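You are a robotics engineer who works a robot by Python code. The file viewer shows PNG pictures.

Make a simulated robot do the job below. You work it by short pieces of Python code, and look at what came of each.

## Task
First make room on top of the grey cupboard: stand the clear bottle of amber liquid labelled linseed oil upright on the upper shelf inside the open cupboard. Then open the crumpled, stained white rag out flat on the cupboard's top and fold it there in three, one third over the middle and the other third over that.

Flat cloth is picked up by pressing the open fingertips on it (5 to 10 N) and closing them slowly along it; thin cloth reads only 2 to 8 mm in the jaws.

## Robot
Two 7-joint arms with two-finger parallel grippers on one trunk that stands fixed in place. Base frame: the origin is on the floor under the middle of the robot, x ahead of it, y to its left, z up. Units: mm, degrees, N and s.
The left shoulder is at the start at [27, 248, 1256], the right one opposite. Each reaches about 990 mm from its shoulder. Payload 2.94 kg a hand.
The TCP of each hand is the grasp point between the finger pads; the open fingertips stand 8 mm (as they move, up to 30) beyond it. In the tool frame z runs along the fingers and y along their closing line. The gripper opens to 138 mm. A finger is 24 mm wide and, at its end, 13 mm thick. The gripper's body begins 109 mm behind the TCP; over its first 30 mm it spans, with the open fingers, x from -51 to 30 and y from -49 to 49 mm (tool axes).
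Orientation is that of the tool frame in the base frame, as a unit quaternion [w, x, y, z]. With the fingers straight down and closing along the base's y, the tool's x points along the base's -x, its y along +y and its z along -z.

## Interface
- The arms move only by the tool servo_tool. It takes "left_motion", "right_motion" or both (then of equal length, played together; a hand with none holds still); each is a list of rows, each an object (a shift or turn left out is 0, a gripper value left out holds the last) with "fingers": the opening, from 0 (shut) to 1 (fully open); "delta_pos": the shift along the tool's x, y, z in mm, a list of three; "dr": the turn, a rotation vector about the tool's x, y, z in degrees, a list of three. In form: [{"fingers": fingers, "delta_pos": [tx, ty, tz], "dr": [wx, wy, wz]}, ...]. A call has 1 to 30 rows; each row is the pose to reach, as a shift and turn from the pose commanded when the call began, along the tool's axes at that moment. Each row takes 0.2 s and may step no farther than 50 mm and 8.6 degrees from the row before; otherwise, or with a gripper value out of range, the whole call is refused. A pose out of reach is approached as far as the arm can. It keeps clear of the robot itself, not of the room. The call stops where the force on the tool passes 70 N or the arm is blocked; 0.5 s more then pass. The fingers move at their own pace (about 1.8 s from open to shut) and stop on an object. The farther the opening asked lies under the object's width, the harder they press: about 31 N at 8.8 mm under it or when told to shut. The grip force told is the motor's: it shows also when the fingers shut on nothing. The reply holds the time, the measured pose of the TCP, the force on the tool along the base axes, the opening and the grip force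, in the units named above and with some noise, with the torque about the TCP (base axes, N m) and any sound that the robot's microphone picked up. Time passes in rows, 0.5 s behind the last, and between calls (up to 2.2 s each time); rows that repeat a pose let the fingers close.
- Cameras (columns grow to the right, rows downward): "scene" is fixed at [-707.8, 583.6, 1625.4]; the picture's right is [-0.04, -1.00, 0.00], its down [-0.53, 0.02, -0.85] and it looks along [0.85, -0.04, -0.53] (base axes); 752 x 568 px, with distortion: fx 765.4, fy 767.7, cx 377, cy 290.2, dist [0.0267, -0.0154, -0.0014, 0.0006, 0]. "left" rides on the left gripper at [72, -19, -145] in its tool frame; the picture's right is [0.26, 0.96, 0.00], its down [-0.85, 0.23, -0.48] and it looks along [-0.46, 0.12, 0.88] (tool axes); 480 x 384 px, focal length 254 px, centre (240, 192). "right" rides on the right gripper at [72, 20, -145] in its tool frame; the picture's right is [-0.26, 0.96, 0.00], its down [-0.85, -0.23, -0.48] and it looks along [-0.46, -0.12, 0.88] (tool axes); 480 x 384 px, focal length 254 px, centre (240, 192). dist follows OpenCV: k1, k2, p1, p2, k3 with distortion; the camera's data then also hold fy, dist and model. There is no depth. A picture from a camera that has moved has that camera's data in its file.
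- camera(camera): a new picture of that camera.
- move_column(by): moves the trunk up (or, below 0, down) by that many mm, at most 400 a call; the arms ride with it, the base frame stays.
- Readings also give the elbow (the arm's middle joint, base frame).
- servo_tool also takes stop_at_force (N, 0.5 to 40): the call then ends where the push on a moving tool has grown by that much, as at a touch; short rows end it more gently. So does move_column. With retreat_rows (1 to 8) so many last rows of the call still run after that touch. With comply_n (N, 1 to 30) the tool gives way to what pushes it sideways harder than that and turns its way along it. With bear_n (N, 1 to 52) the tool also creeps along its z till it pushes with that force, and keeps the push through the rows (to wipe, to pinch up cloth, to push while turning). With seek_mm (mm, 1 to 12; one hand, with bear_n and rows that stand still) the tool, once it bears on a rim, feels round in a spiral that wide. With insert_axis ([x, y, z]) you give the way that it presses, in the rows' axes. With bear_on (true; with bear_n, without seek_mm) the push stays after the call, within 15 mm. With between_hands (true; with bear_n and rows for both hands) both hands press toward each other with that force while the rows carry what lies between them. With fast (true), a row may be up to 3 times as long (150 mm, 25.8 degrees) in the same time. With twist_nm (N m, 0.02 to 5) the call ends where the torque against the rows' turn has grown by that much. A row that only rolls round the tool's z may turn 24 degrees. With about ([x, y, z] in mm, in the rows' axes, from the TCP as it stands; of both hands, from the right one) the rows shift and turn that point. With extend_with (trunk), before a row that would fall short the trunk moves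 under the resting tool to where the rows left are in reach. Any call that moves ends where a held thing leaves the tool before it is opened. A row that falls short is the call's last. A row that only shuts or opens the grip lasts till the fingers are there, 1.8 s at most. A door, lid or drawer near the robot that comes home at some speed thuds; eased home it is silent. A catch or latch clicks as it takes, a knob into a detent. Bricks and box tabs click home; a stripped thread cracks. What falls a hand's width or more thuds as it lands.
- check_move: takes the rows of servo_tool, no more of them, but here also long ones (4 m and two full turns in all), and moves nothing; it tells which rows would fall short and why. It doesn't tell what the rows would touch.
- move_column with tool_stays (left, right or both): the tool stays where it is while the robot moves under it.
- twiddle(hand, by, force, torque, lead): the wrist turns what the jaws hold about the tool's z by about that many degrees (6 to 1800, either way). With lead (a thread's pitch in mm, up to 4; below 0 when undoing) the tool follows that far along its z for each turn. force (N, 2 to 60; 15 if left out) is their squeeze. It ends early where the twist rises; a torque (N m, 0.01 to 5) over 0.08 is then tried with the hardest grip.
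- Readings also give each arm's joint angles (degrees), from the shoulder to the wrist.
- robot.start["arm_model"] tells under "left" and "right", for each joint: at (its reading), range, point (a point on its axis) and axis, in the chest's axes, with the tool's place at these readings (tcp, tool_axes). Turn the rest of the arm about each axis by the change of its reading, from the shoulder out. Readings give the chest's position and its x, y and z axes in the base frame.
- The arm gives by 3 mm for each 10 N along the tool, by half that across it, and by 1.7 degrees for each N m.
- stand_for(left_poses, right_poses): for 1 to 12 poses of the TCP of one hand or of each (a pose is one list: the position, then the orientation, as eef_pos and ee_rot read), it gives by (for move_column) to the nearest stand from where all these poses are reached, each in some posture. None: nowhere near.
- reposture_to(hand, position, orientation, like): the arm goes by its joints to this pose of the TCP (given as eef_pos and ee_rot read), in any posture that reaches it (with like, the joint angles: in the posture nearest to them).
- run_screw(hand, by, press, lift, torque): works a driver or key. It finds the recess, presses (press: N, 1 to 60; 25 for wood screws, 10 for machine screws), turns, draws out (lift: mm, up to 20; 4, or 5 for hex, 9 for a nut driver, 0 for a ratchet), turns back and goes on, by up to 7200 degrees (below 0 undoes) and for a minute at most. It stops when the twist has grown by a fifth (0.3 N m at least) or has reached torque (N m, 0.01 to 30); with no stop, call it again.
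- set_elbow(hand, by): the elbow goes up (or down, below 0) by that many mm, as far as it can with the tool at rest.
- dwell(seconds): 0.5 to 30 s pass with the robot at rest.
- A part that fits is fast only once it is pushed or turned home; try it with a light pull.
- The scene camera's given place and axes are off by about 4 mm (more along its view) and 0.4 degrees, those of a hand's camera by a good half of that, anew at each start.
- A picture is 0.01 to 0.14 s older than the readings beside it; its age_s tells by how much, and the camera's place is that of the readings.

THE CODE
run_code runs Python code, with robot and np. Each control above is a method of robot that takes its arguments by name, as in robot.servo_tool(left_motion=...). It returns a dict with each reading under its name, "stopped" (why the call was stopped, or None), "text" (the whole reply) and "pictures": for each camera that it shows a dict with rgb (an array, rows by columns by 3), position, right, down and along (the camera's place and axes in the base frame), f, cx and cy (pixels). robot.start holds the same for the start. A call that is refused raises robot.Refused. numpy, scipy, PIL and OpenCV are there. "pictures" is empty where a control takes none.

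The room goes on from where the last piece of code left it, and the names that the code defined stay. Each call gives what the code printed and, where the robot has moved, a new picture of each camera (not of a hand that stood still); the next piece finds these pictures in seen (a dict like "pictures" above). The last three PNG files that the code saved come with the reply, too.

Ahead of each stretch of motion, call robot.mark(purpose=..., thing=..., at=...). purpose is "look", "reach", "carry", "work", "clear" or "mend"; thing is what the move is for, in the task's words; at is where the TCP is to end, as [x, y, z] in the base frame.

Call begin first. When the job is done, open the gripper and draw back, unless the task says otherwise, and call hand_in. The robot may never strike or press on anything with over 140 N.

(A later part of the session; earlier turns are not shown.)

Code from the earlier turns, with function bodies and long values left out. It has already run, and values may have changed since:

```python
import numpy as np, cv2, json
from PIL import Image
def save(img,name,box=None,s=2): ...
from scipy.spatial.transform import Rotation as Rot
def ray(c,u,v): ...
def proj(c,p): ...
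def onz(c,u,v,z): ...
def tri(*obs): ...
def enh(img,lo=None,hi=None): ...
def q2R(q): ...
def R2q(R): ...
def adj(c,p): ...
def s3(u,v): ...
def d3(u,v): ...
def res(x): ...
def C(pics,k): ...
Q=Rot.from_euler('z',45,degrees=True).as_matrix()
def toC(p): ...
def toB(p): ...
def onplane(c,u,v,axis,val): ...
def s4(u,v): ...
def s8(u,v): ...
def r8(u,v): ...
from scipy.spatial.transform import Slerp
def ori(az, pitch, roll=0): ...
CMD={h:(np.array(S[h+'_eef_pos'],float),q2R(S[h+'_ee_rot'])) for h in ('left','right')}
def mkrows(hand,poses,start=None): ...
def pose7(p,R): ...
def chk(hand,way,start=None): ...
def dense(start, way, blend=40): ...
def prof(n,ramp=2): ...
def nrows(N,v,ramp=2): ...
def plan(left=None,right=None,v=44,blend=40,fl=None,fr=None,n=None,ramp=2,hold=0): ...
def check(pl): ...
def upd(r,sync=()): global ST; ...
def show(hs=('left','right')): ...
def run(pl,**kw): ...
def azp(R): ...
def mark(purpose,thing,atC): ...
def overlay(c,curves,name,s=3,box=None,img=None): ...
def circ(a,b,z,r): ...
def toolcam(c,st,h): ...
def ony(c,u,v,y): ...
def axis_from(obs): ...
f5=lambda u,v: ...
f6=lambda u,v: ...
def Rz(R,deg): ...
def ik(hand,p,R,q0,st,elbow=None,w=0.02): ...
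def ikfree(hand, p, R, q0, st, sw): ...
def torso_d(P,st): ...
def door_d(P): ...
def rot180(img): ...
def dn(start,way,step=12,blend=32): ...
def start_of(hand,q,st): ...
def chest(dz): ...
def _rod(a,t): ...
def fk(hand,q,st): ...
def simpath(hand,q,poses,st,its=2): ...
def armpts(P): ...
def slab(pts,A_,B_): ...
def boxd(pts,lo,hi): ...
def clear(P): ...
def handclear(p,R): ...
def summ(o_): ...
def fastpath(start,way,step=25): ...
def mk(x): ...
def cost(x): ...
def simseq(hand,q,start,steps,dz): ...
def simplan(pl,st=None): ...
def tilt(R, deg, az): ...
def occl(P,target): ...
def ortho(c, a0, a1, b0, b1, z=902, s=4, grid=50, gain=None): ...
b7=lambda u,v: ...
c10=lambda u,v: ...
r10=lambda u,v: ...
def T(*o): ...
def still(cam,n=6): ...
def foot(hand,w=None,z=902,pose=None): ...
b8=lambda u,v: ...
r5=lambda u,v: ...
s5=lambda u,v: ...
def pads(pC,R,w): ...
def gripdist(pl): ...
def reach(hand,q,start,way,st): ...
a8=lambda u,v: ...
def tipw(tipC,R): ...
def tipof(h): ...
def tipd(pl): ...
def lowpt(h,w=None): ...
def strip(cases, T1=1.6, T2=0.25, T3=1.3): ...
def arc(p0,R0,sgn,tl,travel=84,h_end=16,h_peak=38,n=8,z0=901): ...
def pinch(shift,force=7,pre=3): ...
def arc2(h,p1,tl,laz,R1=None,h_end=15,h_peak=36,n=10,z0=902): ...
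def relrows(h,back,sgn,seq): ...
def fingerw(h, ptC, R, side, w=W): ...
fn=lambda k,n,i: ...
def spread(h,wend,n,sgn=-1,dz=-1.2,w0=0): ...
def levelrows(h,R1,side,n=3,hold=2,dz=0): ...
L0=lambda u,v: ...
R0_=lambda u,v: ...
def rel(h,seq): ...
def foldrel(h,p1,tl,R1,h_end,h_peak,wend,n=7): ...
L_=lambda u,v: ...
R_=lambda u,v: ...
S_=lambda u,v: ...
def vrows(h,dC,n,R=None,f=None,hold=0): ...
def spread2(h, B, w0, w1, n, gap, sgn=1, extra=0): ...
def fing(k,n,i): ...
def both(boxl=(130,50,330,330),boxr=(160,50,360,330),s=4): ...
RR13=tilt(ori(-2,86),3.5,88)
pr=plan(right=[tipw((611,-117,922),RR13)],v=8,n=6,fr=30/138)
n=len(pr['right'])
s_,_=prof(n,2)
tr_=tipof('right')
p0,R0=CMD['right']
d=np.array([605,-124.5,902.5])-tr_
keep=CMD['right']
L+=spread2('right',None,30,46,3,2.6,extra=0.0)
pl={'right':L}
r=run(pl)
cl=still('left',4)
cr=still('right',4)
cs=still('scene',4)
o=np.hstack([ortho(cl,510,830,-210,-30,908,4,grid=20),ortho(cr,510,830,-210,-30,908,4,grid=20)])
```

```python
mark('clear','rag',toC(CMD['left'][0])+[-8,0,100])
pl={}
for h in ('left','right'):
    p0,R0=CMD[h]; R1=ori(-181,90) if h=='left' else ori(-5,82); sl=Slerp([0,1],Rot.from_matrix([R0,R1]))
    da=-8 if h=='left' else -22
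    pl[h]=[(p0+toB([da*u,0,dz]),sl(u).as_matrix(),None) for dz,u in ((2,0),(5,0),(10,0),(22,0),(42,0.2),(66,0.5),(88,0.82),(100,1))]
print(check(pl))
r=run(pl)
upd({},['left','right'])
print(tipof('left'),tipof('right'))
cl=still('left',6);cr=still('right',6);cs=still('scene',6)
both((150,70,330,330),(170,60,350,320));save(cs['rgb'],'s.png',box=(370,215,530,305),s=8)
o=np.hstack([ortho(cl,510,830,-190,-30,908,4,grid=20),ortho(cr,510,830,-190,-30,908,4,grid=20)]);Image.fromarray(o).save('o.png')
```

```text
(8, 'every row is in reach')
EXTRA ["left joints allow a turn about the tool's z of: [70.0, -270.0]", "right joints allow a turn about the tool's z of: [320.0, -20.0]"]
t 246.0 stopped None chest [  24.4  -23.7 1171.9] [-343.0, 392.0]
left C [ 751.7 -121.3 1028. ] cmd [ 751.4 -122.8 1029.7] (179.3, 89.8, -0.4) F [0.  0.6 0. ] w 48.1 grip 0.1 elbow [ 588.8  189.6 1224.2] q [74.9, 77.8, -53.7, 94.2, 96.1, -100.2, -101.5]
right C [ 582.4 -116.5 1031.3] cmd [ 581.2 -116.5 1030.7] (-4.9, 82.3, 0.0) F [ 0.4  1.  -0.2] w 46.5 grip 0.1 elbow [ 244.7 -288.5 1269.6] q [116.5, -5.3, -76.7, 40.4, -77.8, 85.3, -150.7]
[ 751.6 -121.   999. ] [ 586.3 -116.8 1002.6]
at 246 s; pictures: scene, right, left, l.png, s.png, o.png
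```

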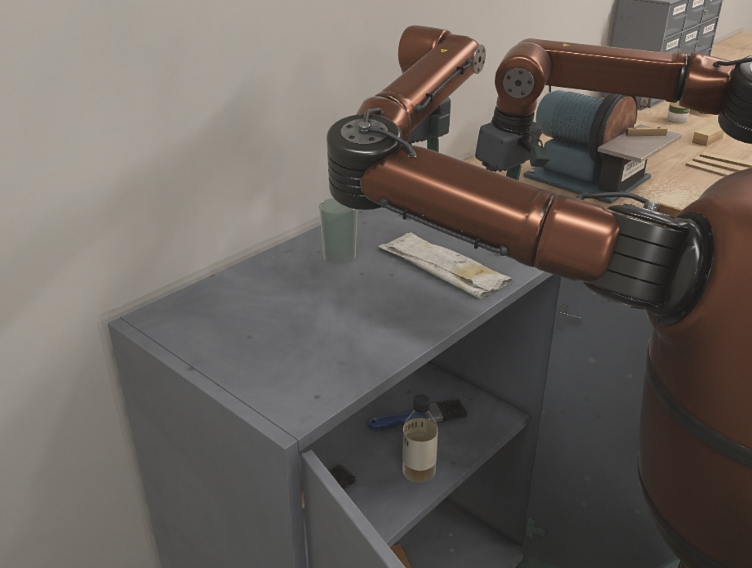

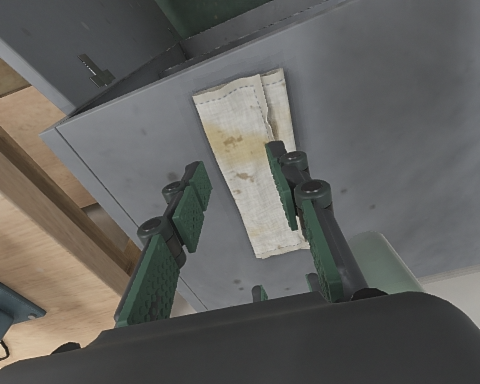

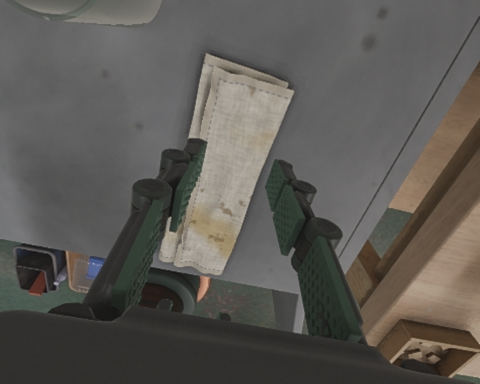

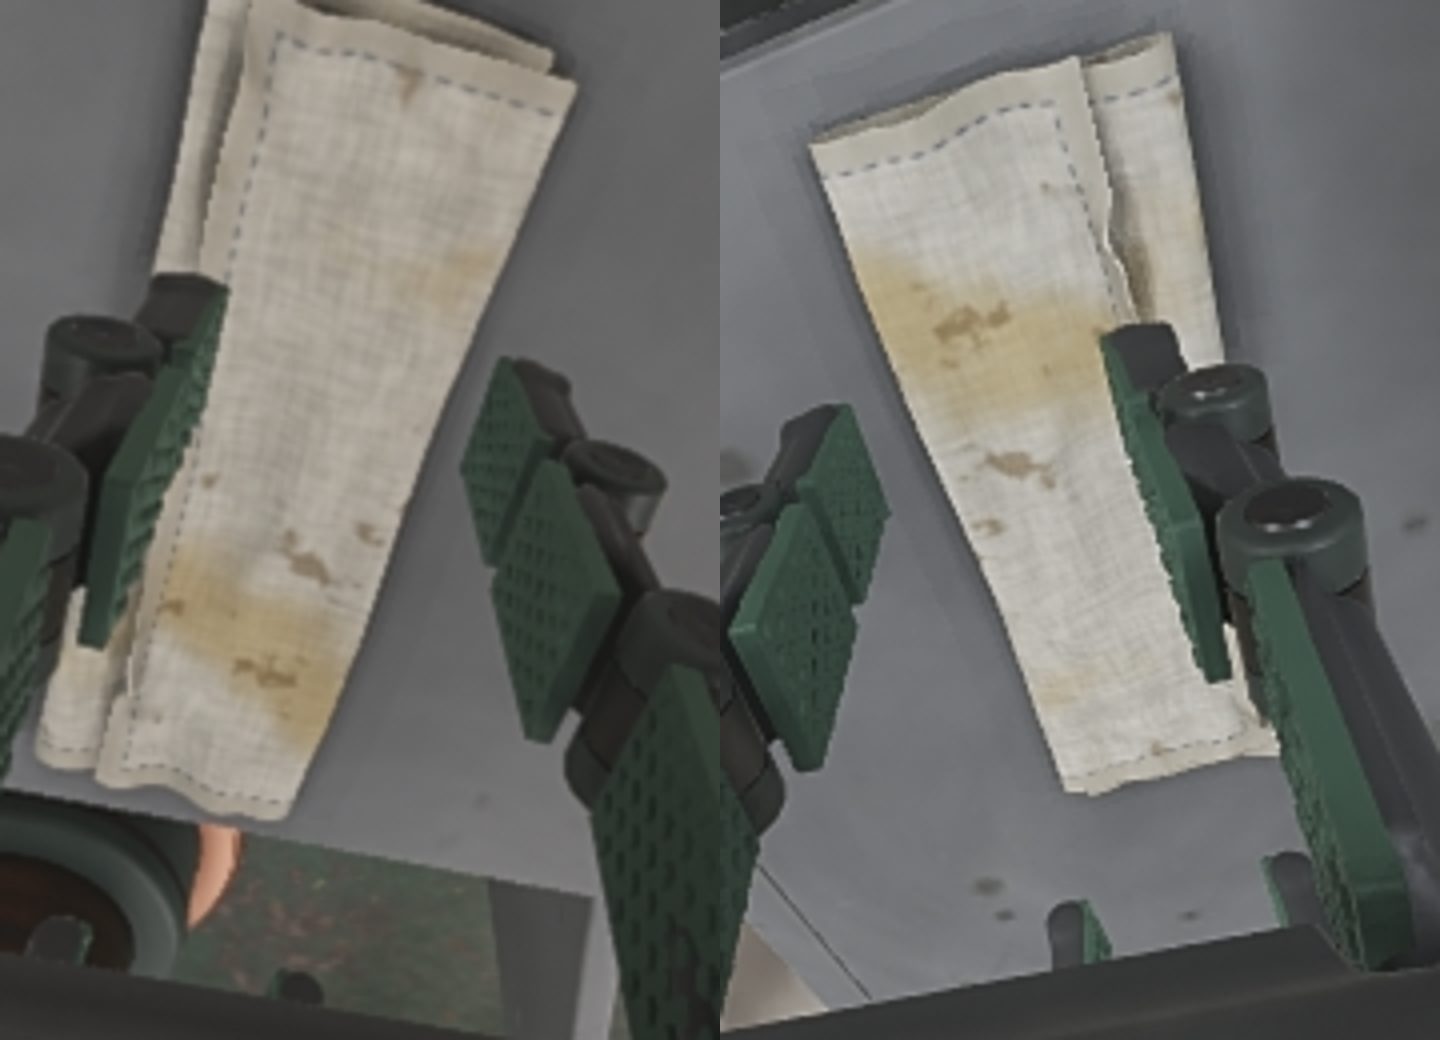

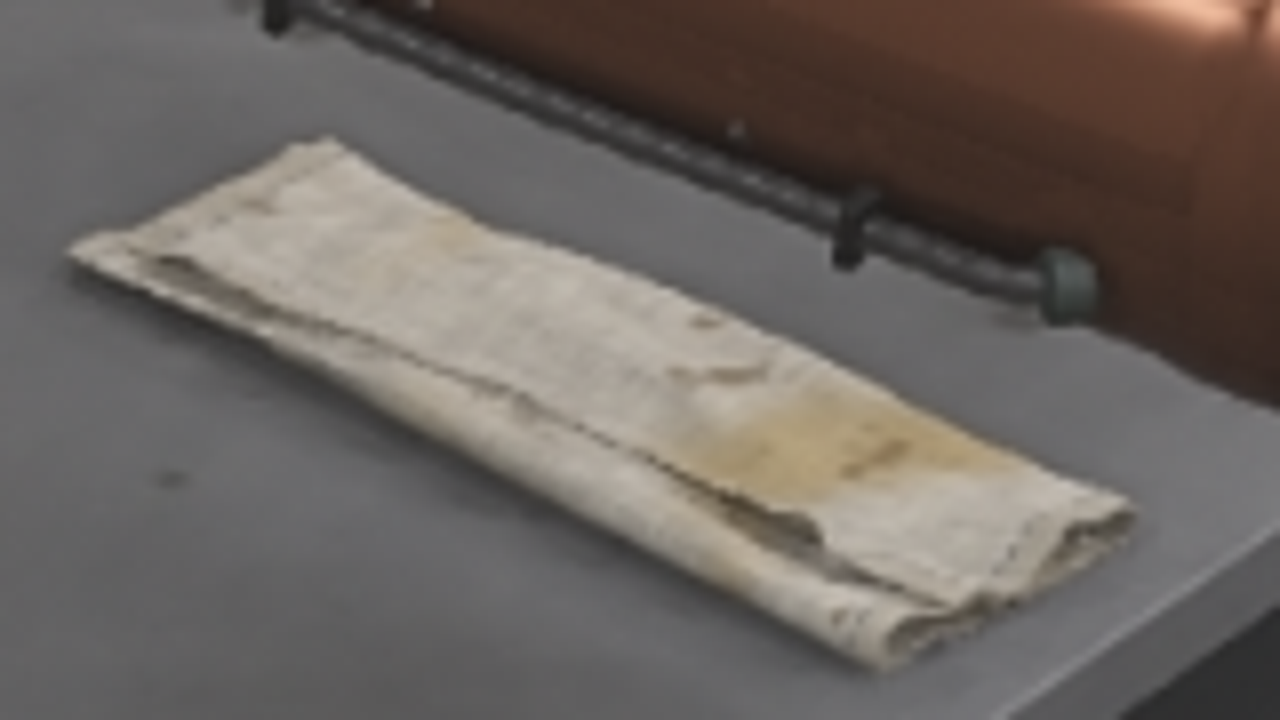

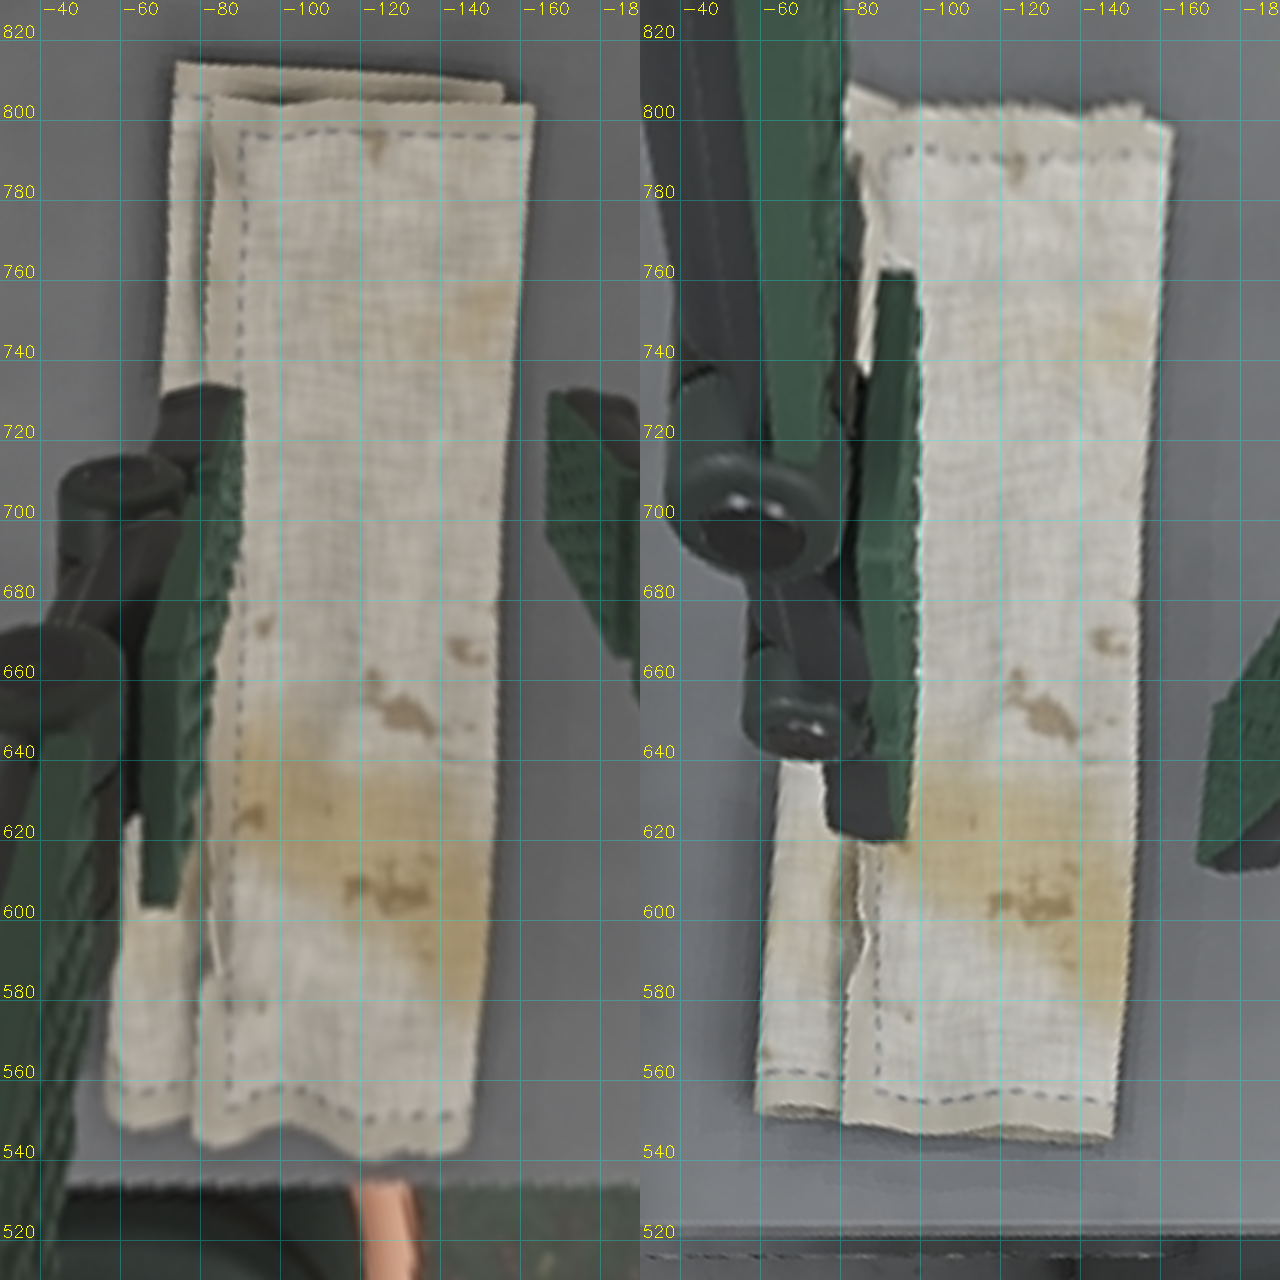

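```python
mark('clear','rag',(670,-20,1120))
pl=plan(left=[((735,-105,1075),-181,90),((670,-20,1120),-178,90)],right=[((565,-128,1075),-5,80),((495,-185,1110),-5,75)],v=30,blend=40,fl=1.0,fr=1.0)
c=check(pl);print(c); simplan(pl)
if 'every row is in reach' in c[1]:
    r=run(pl)
    cs=still('scene',8);cl=still('left',4);cr=still('right',4)
    save(cs['rgb'],'s.png',box=(280,170,600,520),s=3.5)
    o=np.hstack([ortho(cl,500,840,-200,-20,908,3.5,grid=20),ortho(cr,500,840,-200,-20,908,3.5,grid=20)]);Image.fromarray(o).save('o.png')
    save(robot.start['pictures']['scene']['rgb'],'start.png',s=1.5)
```

```text
(8, 'every row is in reach')
left {'clear': 249, 'torso': 461, 'err': np.float64(0.0), 'q': array([  75.8,   98.5,  -46.7,  113.3,  111.9, -103.4,  -94.4]), 'elbow': array([ 538.7,  301. , 1285.7])} hand 102
right {'clear': 318, 'torso': 251, 'err': np.float64(0.0), 'q': array([ 116.7,   19. ,  -72.9,   75.6,  -79.8,   83.5, -137.2]), 'elbow': array([ 177.1, -417.1, 1331.5])} hand 105
EXTRA ["left joints allow a turn about the tool's z of: [80.0, -260.0]", "right joints allow a turn about the tool's z of: [360.0, -30.0]"]
t 248.0 stopped None chest [  23.1  -22.5 1176.3] [-343.0, 392.0]
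left C [ 670.2  -21.2 1119.4] cmd [ 670.  -20. 1120.] (-178.2, 89.9, 0.2) F [ 0.8  0.8 -0.2] w 138.0 grip 0.2 elbow [ 535.2  303.  1286.2] q [74.1, 98.0, -45.5, 113.4, 111.4, -102.8, -94.5]
right C [ 494.3 -186.1 1108. ] cmd [ 495. -185. 1110.] (-4.9, 75.0, -0.1) F [ 0.   0.1 -0.3] w 138.1 grip 0.0 elbow [ 175.6 -417.1 1334.9] q [116.0, 19.2, -73.1, 76.1, -80.2, 83.2, -137.3]
at 248 s; pictures: scene, right, left, s.png, o.png, start.png
```

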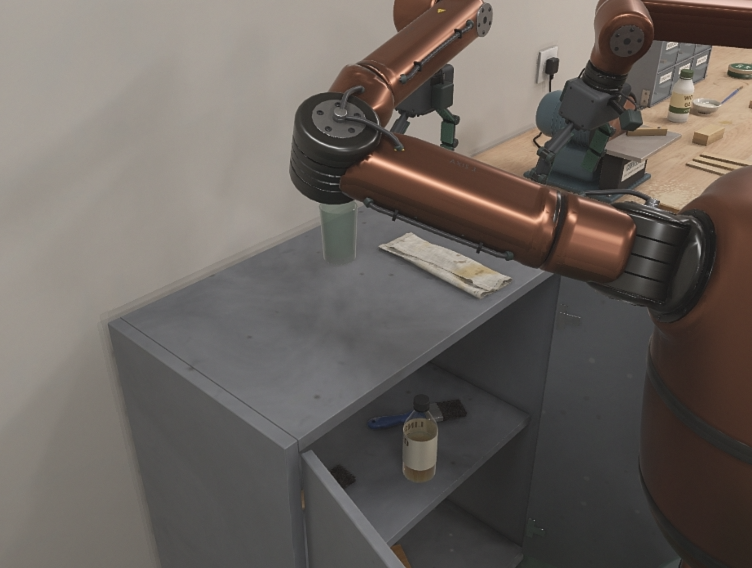

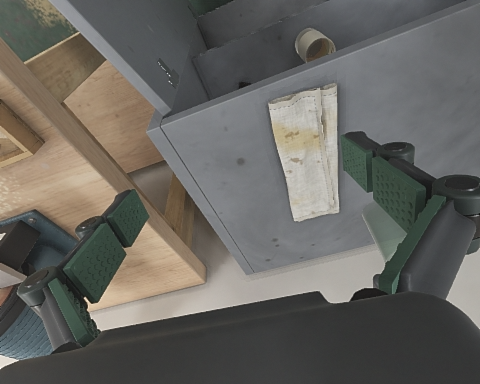

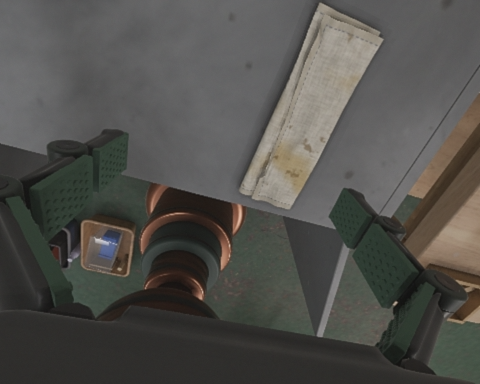

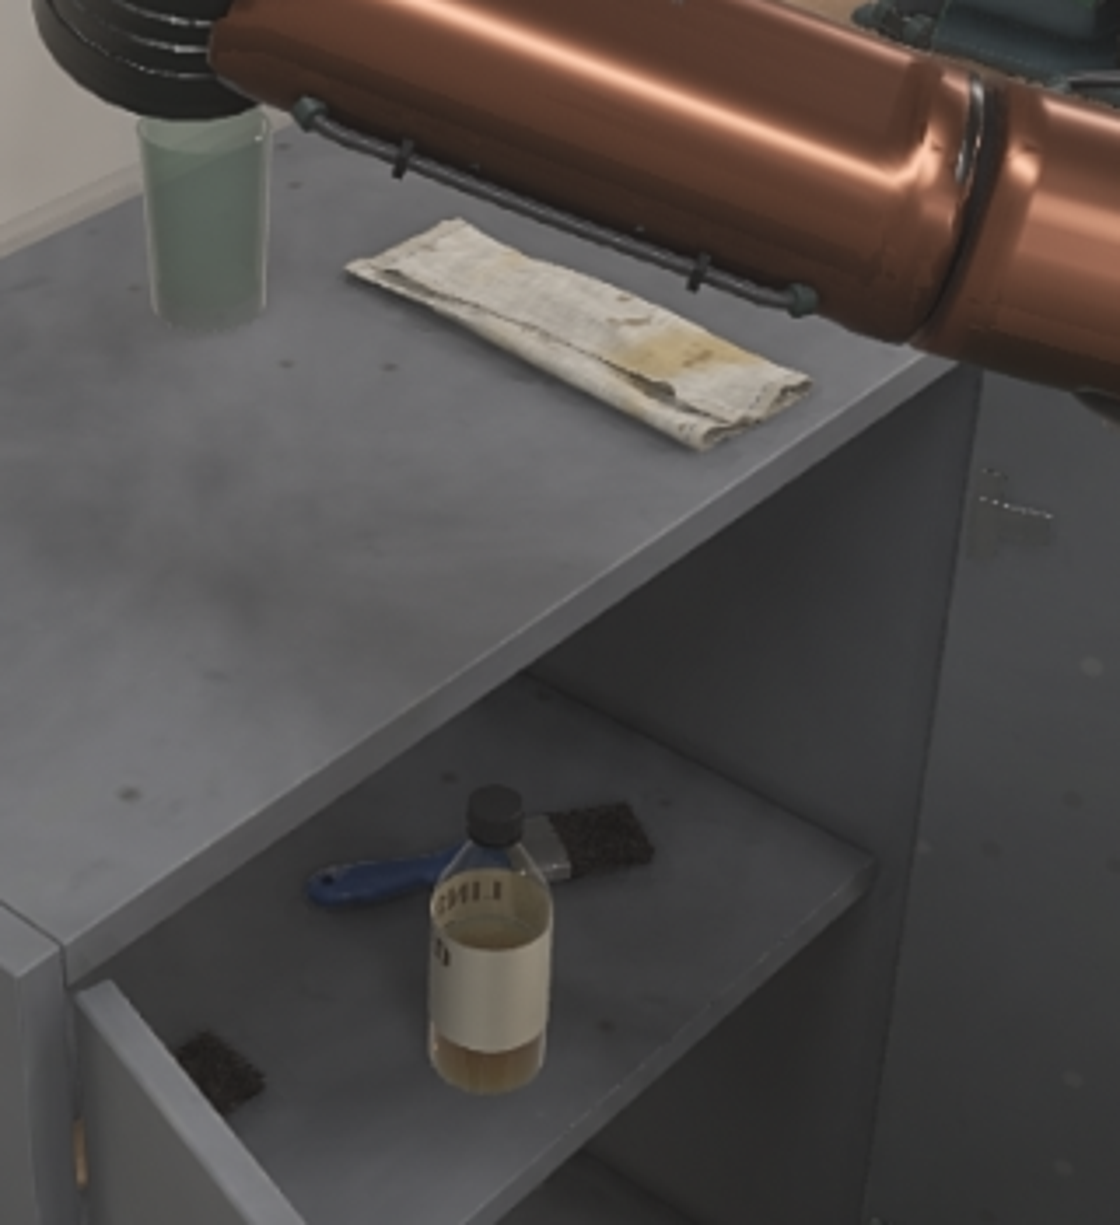

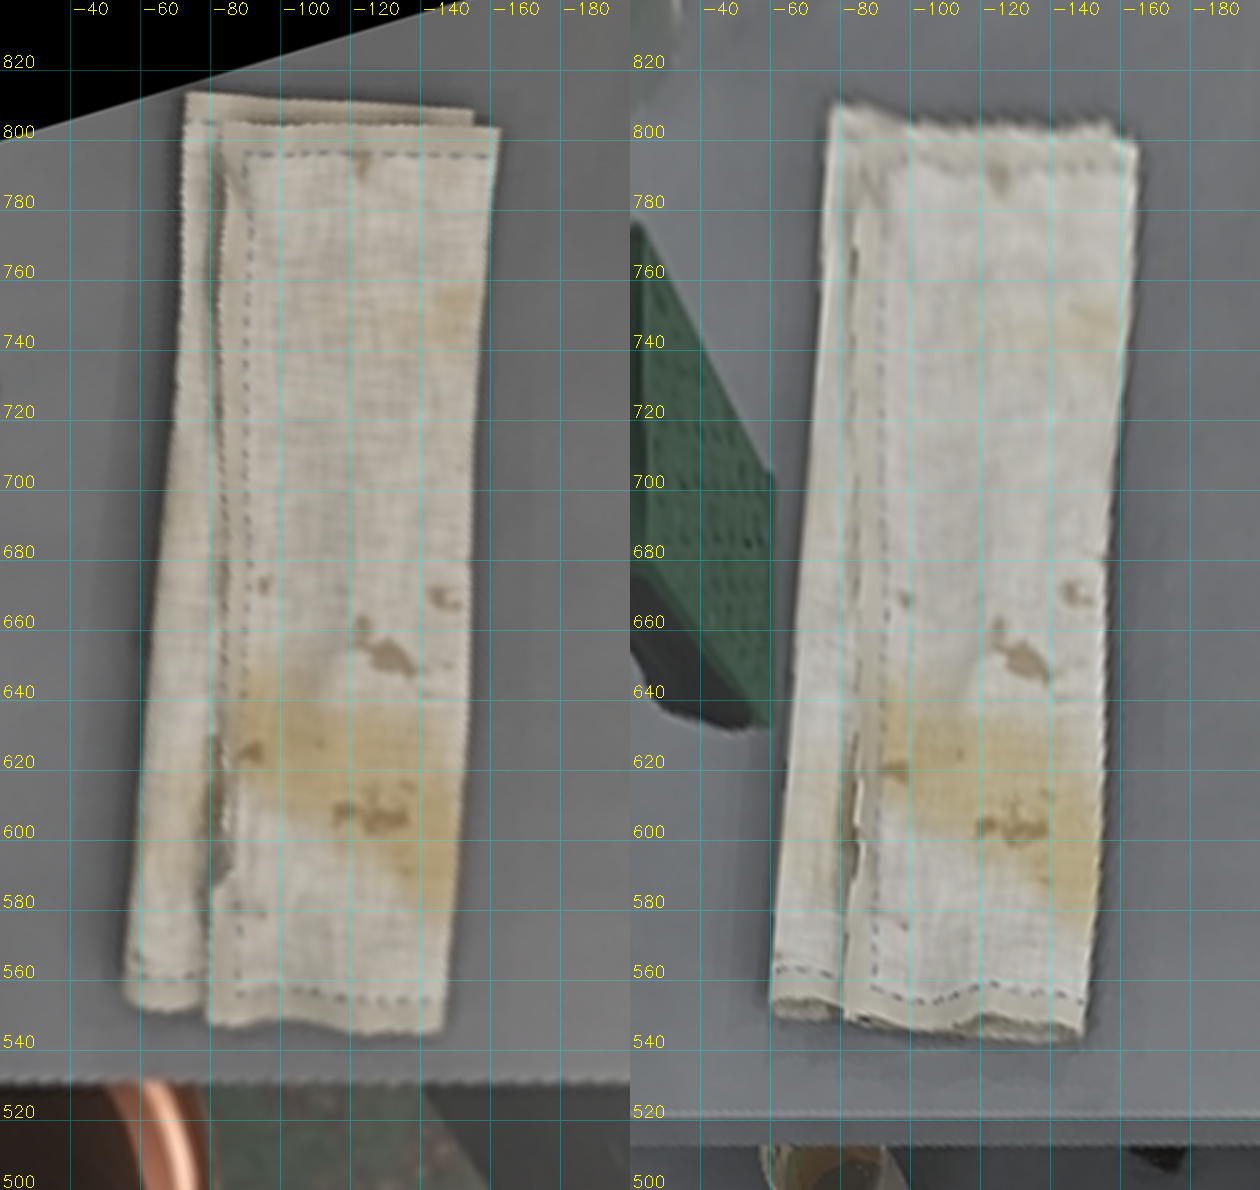

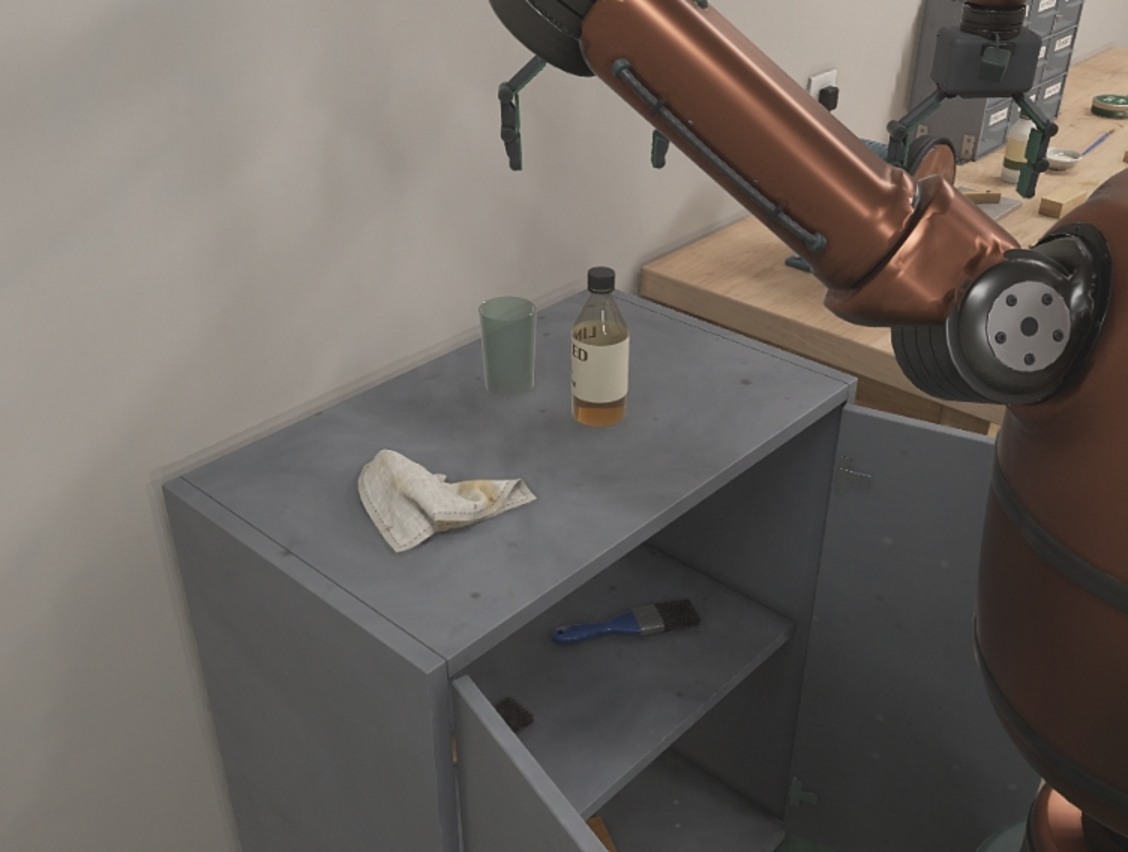

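Request:
hand_in()

```text
Handed in.
```

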